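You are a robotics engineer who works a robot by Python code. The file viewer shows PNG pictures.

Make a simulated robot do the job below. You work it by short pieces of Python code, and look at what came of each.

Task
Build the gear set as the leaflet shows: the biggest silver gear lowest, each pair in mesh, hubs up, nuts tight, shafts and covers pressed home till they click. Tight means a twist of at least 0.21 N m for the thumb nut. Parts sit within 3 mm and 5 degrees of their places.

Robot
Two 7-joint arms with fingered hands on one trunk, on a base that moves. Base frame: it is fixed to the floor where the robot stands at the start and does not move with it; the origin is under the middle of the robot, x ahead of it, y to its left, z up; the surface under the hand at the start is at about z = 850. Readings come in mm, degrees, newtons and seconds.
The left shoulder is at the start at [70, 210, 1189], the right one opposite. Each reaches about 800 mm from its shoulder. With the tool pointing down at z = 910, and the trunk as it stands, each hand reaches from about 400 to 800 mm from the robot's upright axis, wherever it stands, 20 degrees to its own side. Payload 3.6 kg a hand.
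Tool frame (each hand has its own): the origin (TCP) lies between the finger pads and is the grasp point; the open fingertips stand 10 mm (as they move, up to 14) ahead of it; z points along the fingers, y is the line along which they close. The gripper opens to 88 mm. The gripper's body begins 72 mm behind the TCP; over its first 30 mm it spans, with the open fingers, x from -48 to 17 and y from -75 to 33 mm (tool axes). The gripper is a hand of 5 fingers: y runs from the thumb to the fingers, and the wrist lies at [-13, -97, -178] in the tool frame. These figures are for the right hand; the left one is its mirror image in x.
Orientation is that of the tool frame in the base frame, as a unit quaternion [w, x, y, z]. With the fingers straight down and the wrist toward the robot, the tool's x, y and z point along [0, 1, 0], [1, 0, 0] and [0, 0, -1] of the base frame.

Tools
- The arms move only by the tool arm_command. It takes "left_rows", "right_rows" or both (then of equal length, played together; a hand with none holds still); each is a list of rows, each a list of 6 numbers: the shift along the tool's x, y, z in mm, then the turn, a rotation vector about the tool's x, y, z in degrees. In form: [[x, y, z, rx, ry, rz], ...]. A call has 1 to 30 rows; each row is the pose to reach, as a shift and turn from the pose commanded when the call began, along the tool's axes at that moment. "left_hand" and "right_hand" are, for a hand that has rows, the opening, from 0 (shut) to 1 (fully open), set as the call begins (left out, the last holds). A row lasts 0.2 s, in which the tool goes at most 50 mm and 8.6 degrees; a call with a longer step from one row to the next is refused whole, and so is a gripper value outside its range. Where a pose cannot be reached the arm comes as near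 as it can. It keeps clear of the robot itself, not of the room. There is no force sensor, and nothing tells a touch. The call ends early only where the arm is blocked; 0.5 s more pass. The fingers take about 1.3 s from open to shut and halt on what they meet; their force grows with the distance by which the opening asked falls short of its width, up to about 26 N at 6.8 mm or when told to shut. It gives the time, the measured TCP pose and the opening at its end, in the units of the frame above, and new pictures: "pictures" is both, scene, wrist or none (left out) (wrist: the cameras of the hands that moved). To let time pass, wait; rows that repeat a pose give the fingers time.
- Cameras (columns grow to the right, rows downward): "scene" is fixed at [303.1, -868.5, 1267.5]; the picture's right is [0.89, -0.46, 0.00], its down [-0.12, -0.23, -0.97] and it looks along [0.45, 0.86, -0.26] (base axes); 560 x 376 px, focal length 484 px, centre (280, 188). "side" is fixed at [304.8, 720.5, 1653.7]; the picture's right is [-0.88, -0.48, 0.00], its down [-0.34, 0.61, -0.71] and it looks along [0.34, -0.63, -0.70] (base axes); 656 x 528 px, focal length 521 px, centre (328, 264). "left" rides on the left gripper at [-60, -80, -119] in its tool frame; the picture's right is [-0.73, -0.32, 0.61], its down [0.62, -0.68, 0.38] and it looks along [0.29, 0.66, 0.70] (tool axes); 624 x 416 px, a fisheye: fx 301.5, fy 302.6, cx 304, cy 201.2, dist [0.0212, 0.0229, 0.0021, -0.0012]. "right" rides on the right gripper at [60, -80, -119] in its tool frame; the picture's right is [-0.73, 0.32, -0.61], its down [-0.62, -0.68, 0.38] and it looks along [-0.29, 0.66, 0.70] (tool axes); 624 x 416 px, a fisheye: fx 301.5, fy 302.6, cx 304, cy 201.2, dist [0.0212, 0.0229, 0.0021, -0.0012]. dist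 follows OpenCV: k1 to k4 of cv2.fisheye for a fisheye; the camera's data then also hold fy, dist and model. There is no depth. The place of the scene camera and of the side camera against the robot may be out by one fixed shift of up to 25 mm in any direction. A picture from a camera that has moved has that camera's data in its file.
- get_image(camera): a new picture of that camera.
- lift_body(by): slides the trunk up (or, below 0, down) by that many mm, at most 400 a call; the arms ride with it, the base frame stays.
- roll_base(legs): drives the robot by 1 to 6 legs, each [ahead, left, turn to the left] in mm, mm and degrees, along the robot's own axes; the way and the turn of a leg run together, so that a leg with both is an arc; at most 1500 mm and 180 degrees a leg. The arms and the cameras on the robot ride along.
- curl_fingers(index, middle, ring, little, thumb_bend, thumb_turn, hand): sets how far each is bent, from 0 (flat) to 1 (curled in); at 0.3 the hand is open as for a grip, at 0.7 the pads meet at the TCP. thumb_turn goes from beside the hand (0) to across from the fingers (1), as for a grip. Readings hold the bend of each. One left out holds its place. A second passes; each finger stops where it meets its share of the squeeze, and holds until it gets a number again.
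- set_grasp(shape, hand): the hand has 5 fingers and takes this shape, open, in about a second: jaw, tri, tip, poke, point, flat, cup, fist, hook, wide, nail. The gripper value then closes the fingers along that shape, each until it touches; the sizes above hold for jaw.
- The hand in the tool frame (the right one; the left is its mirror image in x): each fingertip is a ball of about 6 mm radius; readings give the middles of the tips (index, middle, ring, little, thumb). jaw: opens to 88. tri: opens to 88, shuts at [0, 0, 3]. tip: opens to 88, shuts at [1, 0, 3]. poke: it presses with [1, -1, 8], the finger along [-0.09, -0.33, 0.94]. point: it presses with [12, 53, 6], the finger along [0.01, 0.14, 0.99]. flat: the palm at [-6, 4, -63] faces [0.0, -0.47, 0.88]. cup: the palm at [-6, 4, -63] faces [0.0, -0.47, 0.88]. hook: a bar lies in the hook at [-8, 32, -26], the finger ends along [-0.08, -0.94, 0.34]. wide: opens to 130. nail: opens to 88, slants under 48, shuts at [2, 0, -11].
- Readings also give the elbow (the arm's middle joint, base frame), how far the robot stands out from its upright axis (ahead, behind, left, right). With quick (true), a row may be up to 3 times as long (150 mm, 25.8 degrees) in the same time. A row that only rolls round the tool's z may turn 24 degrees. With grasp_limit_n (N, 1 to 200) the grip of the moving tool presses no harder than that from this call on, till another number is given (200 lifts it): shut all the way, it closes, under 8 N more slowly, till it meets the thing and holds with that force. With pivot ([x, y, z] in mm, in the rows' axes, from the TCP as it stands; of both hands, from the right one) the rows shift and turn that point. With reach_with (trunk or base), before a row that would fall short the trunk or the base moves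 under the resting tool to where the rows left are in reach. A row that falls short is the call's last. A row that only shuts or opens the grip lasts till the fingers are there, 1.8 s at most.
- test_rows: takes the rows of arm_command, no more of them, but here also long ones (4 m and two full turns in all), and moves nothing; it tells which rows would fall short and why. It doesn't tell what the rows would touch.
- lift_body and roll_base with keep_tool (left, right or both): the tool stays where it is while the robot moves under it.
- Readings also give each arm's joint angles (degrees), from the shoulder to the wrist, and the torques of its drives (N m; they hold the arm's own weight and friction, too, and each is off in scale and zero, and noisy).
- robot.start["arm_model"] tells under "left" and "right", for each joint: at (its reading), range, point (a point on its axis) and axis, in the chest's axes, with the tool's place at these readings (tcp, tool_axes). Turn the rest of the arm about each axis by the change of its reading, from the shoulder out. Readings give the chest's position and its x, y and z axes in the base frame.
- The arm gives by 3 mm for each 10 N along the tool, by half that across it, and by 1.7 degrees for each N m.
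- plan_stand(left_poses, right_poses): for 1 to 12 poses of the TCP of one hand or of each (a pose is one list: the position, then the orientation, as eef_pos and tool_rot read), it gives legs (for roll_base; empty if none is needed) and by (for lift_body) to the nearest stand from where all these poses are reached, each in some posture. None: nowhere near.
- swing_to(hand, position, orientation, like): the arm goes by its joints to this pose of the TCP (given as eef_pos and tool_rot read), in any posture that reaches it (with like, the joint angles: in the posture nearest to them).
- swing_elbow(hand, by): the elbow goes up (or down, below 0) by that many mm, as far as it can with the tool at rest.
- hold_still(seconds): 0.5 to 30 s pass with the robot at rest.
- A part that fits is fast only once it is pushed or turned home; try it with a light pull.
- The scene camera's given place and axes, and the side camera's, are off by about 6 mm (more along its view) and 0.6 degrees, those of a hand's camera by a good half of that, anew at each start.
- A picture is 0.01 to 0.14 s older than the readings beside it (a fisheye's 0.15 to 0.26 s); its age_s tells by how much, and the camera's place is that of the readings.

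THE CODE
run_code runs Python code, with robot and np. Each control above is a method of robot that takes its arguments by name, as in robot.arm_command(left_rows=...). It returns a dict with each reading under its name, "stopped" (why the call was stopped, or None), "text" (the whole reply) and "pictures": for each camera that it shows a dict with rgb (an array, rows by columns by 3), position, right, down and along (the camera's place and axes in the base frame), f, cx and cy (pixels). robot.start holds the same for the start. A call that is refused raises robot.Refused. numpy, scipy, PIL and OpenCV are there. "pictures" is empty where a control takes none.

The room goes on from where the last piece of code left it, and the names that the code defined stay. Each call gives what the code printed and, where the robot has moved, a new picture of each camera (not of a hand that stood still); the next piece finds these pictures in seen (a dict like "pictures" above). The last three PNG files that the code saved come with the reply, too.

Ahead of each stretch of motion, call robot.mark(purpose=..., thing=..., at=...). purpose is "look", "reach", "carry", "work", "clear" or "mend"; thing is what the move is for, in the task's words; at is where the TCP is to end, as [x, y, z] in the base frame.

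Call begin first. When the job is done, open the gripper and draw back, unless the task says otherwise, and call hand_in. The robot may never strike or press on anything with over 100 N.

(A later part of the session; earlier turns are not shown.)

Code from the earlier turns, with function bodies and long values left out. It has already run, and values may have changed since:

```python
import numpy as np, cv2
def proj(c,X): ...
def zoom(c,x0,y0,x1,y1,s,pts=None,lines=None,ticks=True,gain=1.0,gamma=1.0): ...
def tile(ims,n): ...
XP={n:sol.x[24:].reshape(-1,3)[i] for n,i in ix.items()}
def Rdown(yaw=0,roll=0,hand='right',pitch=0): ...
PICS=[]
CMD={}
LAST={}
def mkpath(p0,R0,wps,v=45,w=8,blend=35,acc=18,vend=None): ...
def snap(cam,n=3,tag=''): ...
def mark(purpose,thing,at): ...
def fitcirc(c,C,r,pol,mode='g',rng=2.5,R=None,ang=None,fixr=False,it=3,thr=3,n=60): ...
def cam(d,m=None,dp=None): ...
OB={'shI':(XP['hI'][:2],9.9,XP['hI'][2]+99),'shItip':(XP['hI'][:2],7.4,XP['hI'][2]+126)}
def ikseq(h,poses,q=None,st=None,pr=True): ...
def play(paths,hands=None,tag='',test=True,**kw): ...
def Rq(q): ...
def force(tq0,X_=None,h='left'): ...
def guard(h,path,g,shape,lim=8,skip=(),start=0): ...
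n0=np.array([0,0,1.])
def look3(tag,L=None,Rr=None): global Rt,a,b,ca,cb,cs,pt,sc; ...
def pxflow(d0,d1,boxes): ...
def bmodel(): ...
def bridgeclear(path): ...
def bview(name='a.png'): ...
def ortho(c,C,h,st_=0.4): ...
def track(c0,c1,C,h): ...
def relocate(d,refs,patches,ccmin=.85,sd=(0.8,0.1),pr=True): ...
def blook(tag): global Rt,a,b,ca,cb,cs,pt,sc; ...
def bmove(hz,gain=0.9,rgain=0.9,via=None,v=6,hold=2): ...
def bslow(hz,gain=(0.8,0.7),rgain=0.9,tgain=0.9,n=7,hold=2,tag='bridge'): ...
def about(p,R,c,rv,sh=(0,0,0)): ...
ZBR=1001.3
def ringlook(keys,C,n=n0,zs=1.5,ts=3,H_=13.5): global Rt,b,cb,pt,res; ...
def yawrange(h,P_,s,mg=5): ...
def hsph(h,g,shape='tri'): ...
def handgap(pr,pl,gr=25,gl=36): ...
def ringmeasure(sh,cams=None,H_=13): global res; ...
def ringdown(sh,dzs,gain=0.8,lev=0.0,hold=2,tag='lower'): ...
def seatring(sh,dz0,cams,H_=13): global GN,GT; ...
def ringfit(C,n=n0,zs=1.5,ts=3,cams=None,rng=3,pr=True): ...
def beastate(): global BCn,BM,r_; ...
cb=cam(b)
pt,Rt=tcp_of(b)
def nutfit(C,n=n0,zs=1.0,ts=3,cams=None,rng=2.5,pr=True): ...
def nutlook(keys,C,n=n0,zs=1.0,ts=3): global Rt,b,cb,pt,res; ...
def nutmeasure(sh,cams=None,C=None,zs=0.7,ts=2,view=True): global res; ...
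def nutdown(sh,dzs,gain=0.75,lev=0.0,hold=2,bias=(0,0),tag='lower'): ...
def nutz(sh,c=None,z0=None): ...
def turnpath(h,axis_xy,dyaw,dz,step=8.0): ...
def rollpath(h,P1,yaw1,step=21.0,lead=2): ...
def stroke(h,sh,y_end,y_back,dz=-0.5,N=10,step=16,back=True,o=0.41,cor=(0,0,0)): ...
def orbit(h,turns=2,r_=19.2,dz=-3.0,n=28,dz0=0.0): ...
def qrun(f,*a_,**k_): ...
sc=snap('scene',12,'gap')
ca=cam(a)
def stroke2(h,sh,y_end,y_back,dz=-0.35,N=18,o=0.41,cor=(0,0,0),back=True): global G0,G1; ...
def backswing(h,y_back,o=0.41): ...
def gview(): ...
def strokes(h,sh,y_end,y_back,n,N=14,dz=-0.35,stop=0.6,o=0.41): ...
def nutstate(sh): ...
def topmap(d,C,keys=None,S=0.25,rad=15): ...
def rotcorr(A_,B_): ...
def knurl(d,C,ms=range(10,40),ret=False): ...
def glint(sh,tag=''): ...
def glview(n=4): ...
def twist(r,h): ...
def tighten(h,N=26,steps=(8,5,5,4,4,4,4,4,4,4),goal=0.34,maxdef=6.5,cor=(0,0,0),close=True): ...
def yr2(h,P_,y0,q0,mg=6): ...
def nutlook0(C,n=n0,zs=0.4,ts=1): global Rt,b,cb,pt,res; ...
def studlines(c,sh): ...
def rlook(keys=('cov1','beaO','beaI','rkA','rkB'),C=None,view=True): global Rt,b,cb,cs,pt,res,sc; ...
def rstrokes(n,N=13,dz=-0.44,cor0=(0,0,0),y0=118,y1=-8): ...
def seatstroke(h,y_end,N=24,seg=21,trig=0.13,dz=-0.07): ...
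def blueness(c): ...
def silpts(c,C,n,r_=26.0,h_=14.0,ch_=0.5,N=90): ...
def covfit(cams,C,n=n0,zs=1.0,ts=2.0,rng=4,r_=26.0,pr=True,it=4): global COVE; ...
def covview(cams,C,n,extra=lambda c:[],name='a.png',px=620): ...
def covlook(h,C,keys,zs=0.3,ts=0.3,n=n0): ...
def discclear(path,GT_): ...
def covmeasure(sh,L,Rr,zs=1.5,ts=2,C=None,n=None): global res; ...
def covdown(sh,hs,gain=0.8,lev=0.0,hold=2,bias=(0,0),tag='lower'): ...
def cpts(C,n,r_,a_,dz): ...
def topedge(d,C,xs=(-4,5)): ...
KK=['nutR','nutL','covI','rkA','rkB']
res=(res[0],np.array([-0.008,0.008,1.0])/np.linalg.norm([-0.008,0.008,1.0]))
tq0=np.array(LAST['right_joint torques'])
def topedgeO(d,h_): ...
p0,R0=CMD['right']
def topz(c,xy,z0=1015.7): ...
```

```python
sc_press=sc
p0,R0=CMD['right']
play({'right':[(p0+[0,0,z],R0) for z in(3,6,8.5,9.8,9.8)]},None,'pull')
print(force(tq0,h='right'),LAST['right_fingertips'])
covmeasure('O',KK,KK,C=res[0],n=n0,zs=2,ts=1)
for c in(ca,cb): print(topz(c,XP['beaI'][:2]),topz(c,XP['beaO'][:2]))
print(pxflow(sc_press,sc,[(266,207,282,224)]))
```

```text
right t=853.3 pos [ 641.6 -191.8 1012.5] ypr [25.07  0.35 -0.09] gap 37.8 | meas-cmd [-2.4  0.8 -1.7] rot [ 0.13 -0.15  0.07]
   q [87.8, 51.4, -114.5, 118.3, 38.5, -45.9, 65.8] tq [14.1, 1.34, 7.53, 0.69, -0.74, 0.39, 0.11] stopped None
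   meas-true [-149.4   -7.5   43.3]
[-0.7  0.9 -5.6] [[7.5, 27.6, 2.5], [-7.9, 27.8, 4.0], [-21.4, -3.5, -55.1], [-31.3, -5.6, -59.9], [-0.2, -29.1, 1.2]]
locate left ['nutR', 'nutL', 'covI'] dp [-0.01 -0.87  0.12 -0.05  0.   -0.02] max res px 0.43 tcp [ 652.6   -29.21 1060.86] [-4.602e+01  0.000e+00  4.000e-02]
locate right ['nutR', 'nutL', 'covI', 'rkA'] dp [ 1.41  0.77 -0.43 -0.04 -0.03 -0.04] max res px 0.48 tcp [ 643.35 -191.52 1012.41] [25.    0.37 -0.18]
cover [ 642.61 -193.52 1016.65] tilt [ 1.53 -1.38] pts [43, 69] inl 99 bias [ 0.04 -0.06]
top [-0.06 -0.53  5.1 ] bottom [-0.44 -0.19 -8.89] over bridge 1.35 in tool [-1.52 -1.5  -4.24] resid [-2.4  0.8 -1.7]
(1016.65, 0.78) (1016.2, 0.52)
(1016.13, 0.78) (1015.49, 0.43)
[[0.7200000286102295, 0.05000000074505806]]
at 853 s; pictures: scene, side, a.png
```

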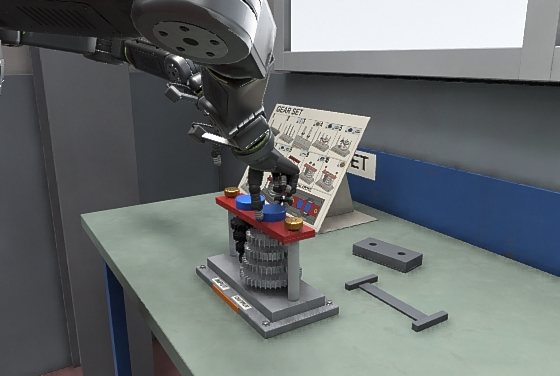

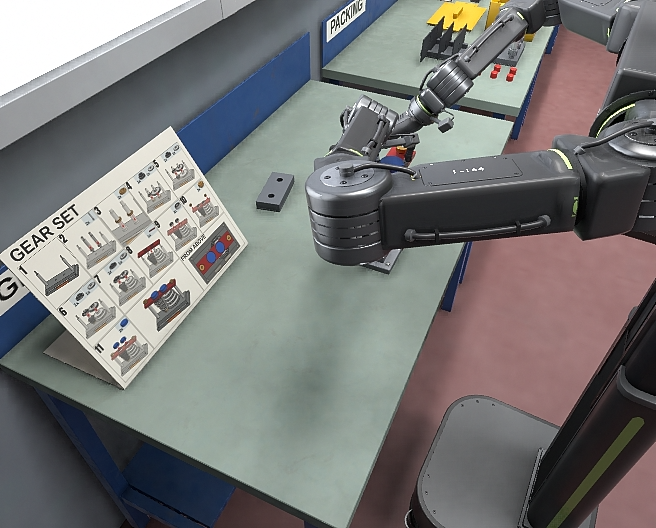

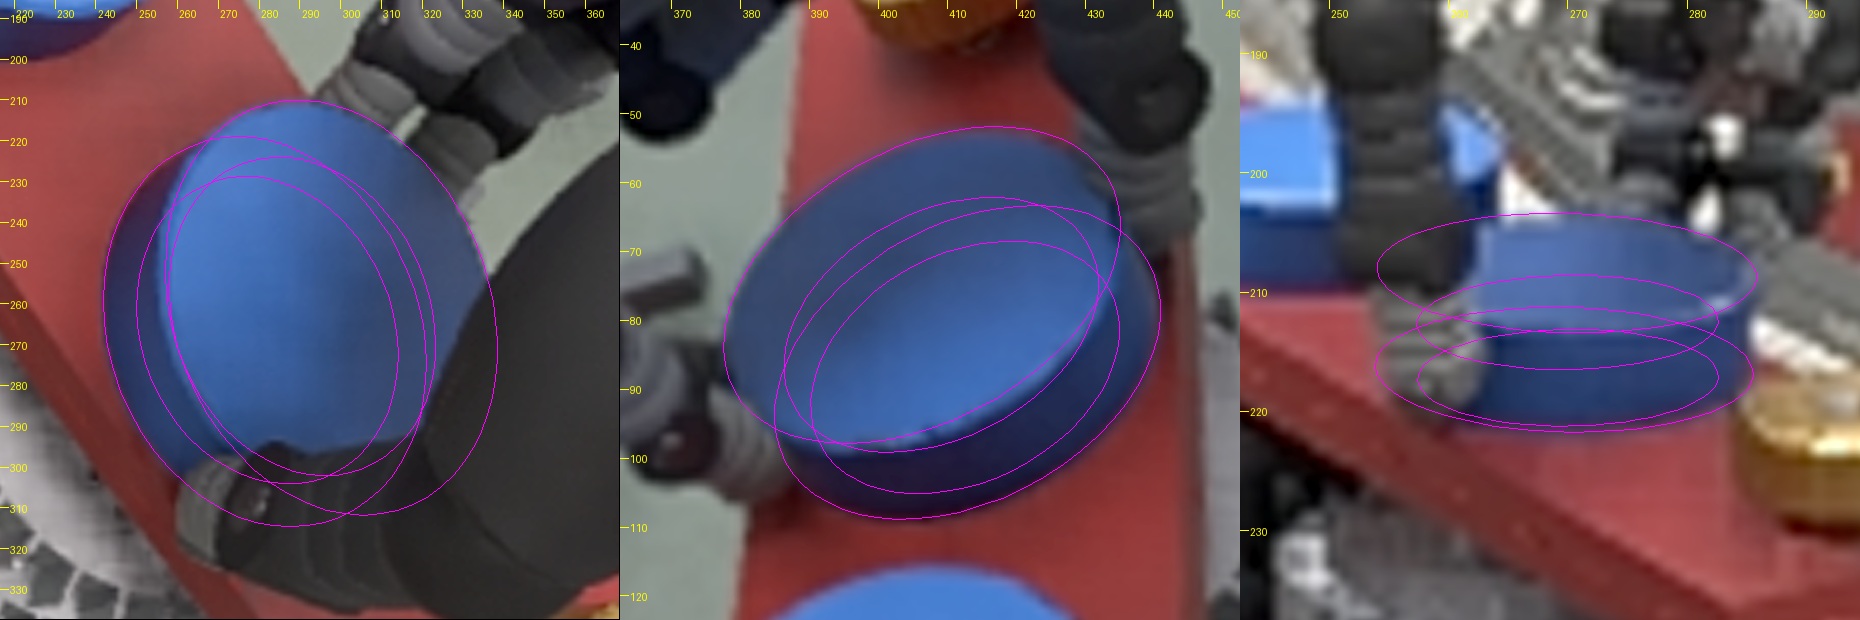

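```python
mark('clear','blue cover on the OUTPUT bearing',[585,-345,1090])
OB['covO']=(XP['beaO'][:2].copy(),26.2,1016.0)
p0,R0=CMD['right']
play({'right':[(p0+[0,0,-1.8],R0)]*3},{'right':0.74},'open',grasp_limit_n=9)
pl0,Rl0=CMD['left']; pr0,Rr0=CMD['right']
pr=mkpath(pr0,Rr0,[(pr0+[0,0,42],Rr0),(np.array([585,-345,1090.]),Rdown(42))],v=32,w=6,blend=14)
pl=mkpath(pl0,Rl0,[(np.array([580,50,1090.]),Rdown(-42))],v=24,w=6)
n_=max(len(pl),len(pr)); pl+=[pl[-1]]*(n_-len(pl)); pr+=[pr[-1]]*(n_-len(pr))
guard('right',pr,40,'tri',lim=4); guard('left',pl,50,'tri',lim=6); print(handgap(pr,pl,50,50))
_=ikseq('right',[pr[-1]]); _=ikseq('left',[pl[-1]])
play({'left':pl+[pl[-1]],'right':pr+[pr[-1]]},{'left':1.0,'right':1.0},'draw back')
```

```text
right t=854.5 pos [ 642.  -191.8 1013. ] ypr [25.07  0.23 -0.28] gap 66.0 | meas-cmd [-2.   0.8  0.6] rot [-0.07 -0.03  0.07]
   q [87.9, 51.3, -114.6, 118.2, 38.8, -45.9, 65.8] tq [11.31, 0.45, 5.28, 0.88, -0.25, 0.26, 0.01] stopped None
   meas-true [-149.    -7.5   45.6]
clear [('covO', np.float64(9.4), 0, [0.0, -40.0, 3.0]), ('beaO', np.float64(17.7), 0, [0.0, -40.0, 3.0]), ('br2', np.float64(18.4), 0, [0.0, -40.0, 3.0]), ('br3', np.float64(19.3), 0, [7.0, 40.0, 3.0])]
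clear [('nut1', np.float64(44.1), 0, [-7.0, 50.0, 3.0]), ('studL', np.float64(48.9), 1, [-7.0, 50.0, 3.0]), ('br8', np.float64(54.1), 0, [-7.0, 50.0, 3.0]), ('br7', np.float64(55.5), 0, [-7.0, 50.0, 3.0])]
90.4
    [ 585. -345. 1090.] [  95.   87. -107.  122.   89.  -43.   -8.] err 0.0 margin 22.0 elbow [ 274. -565. 1325.] wrist [ 521. -419. 1268.]
    [ 580.   50. 1090.] [ 84.  56. -97. 132.  55. -54.  44.] err 0.0 margin 12.0 elbow [ 421.  398. 1307.] wrist [ 516.  124. 1268.]
left t=856.8 pos [ 580.2   47.5 1090.9] ypr [-41.84   0.05  -0.1 ] gap 81.5 | meas-cmd [ 0.2 -2.5  0.9] rot [-0.1  -0.05  0.16]
   q [83.2, 56.2, -96.3, 132.3, 53.8, -54.8, 44.6] tq [9.61, -0.62, 5.89, 1.71, -0.31, 0.23, 0.06] stopped None
right t=856.8 pos [ 584.6 -344.  1090.6] ypr [42.2   0.3   0.12] gap 83.0 | meas-cmd [-0.4  1.   0.6] rot [ 0.12 -0.3   0.2 ]
   q [104.6, 86.3, -118.0, 122.8, 88.2, -41.0, -8.0] tq [6.83, -1.58, 5.97, 0.44, 0.16, 0.43, -0.01] stopped None
   meas-true [ -90.5 -122.1  155.5]
   meas-true [-74.2 -63.8  45.5]
at 857 s; pictures: scene, right, left, side
```

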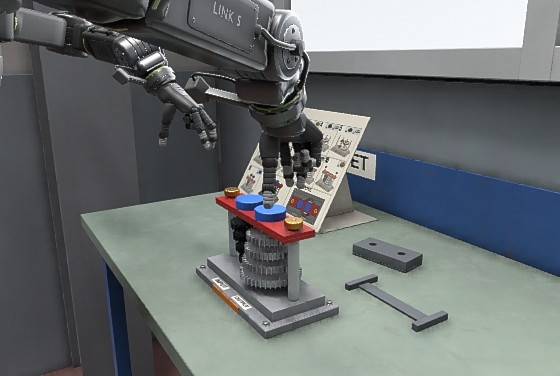

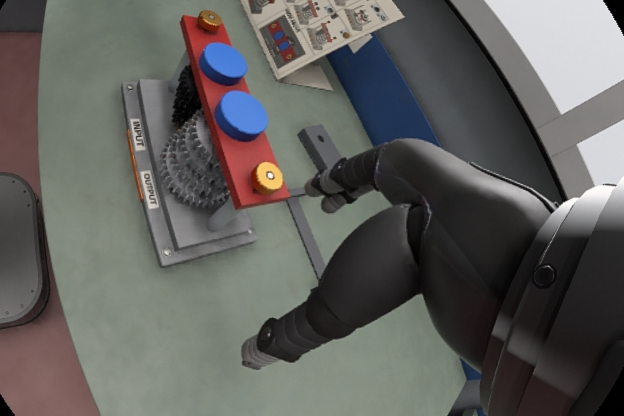

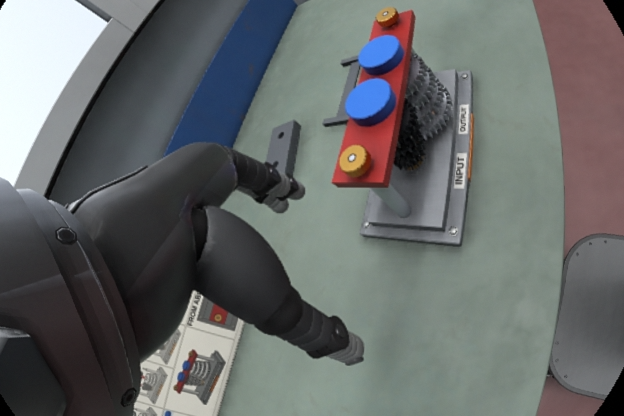

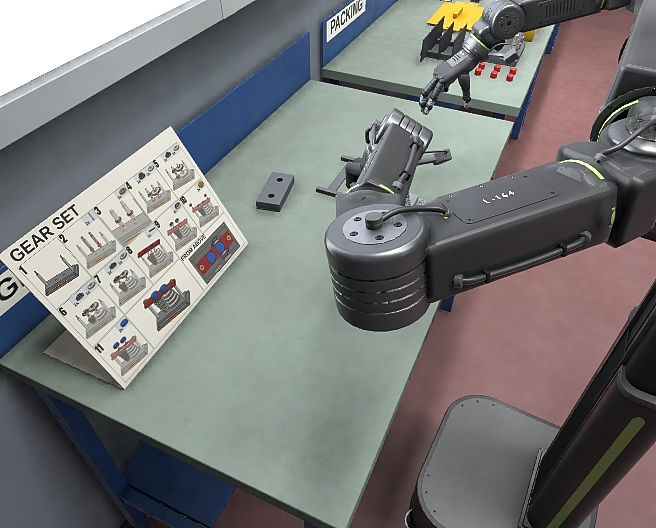

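```python
HH='right'; look3('final',L=['nutR','nutL','rkA','rkB'],Rr=['nutR','nutL','rkA','rkB'])
sc=snap('scene',10,'final'); cs=cam(sc)
for k in 'IO':
    r_=covfit([cb,ca],np.r_[XP['bea'+k][:2],1015.8],n0,zs=2,ts=1.5); print(k,'offset',(r_[0][:2]-XP['bea'+k][:2]).round(2),'over bridge',round(r_[0][2]-14-ZBR,2))
for k in 'LR':
    r_=nutfit(XP['nut'+k],n0,2,1.5,cams=[cb,ca]); print(k,(r_[0]-XP['t'+k]).round(2))
old=[d for d in PICS if d['cam']=='scene' and d['tag']=='nut'][0]
print('gears, base since the bearings',pxflow(old,sc,[(232,218,246,256),(243,238,286,290),(195,262,290,335)]))
ims=[zoom(cs,190,175,345,340,5.5,lines=[],gamma=.75)]
u=proj(cb,np.r_[640,-158,960]); ims.append(zoom(cb,110,0,300,190,4.8,lines=[],gamma=.8))
tile(ims,2).save('a.png')
sd=cam(snap('side',8,'final')); zoom(sd,0,120,260,395,5,lines=[],gamma=.9).save('b.png')
```

```text
locate left ['nutR', 'nutL', 'rkA', 'rkB'] dp [-0.24  0.25  0.38  0.03 -0.04  0.06] max res px 0.36 tcp [ 579.83   47.61 1090.64] [-4.178e+01  1.100e-01  4.000e-02]
locate right ['nutR', 'nutL', 'rkA'] dp [-0.47 -0.03 -0.87 -0.12  0.05 -0.02] max res px 0.19 tcp [ 584.95 -343.27 1090.2 ] [42.14  0.23 -0.  ]
cover [ 638.55 -123.77 1017.16] tilt [ 0.13 -0.03] pts [80, 73] inl 149 bias [-0.21 -0.2 ]
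I offset [ 0.45 -0.45] over bridge 1.86
cover [ 642.97 -193.33 1016.99] tilt [ 0.53 -0.06] pts [77, 80] inl 149 bias [-0.12 -0.25]
O offset [ 0.2  -0.15] over bridge 1.69
part [ 633.45  -53.86 1017.81] tilt [-0.87 -1.1 ] inliers [72, 35, 24, 72, 11, 20] bias [ 0.69 -0.28 -0.72  0.58  0.93 -0.19]
L [-0.23 -0.56  0.42]
part [ 647.68 -262.56 1017.41] tilt [-2.61  2.42] inliers [72, 25, 24, 72, 36, 25] bias [ 0.47 -0.45 -0.32  0.46 -0.52 -0.73]
R [0.43 0.   0.02]
gears, base since the bearings [[0.019999999552965164, 0.009999999776482582], [0.009999999776482582, 0.0], [-0.019999999552965164, -0.019999999552965164]]
at 863 s; pictures: a.png, b.png
```

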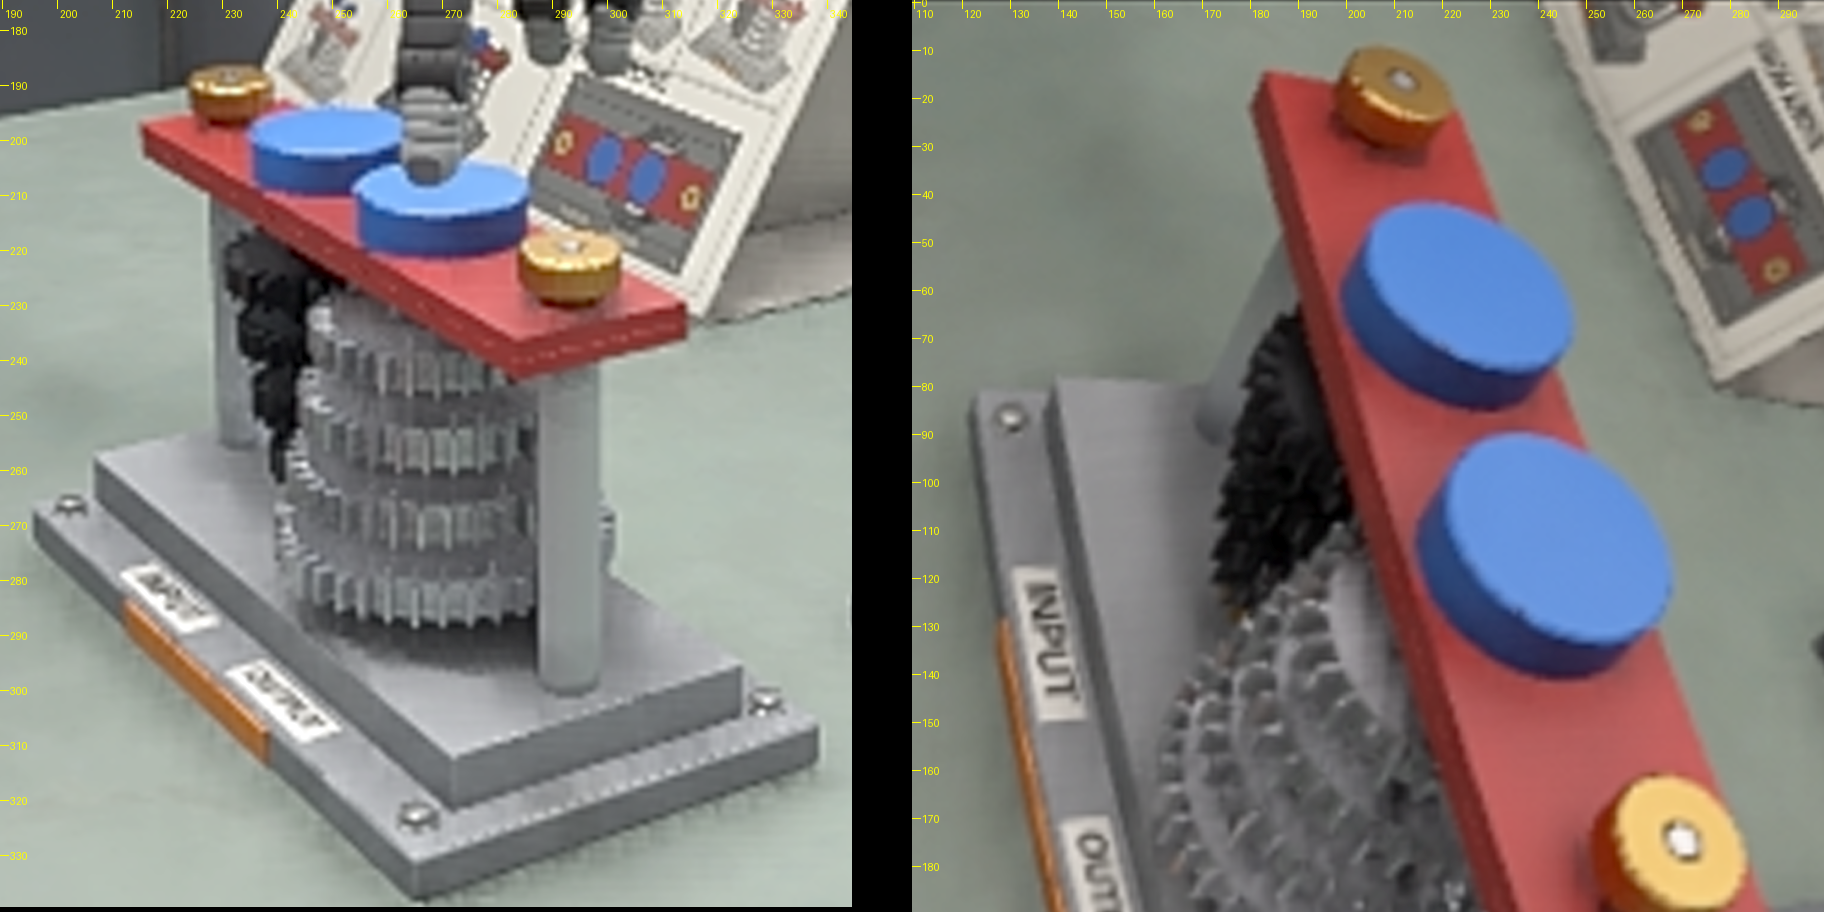

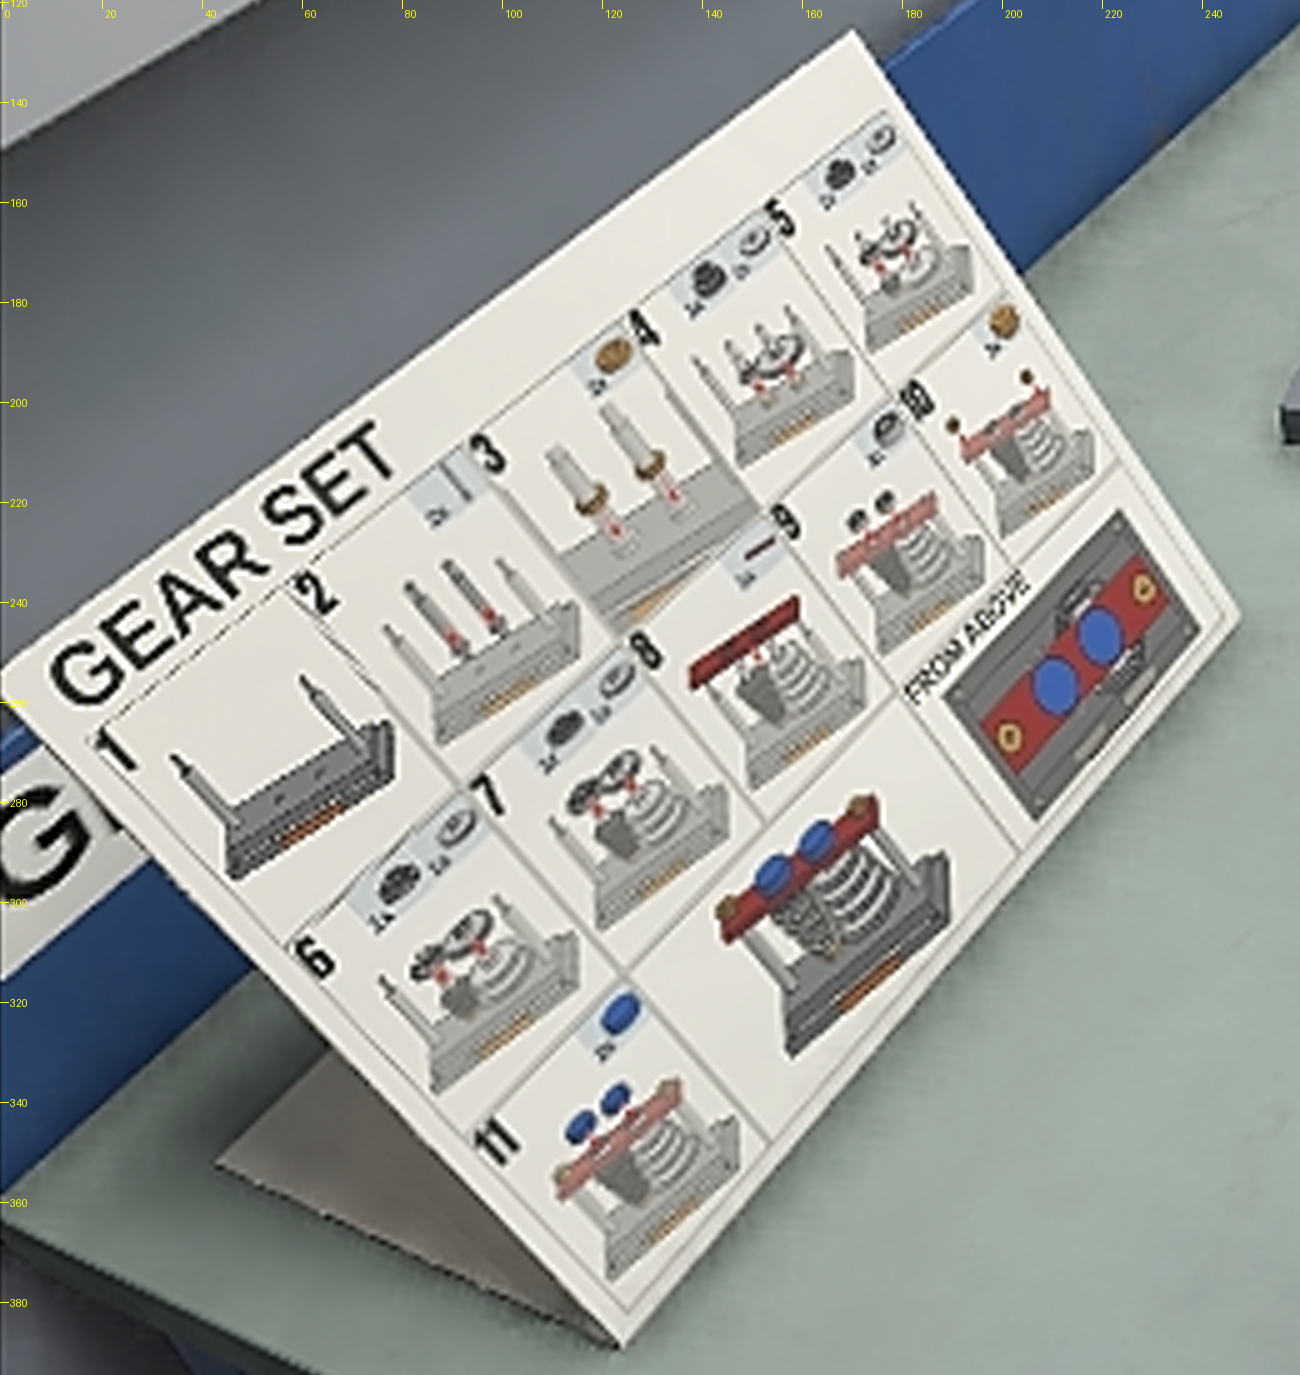

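Request:
hand_in()

```text
Handed in.
```

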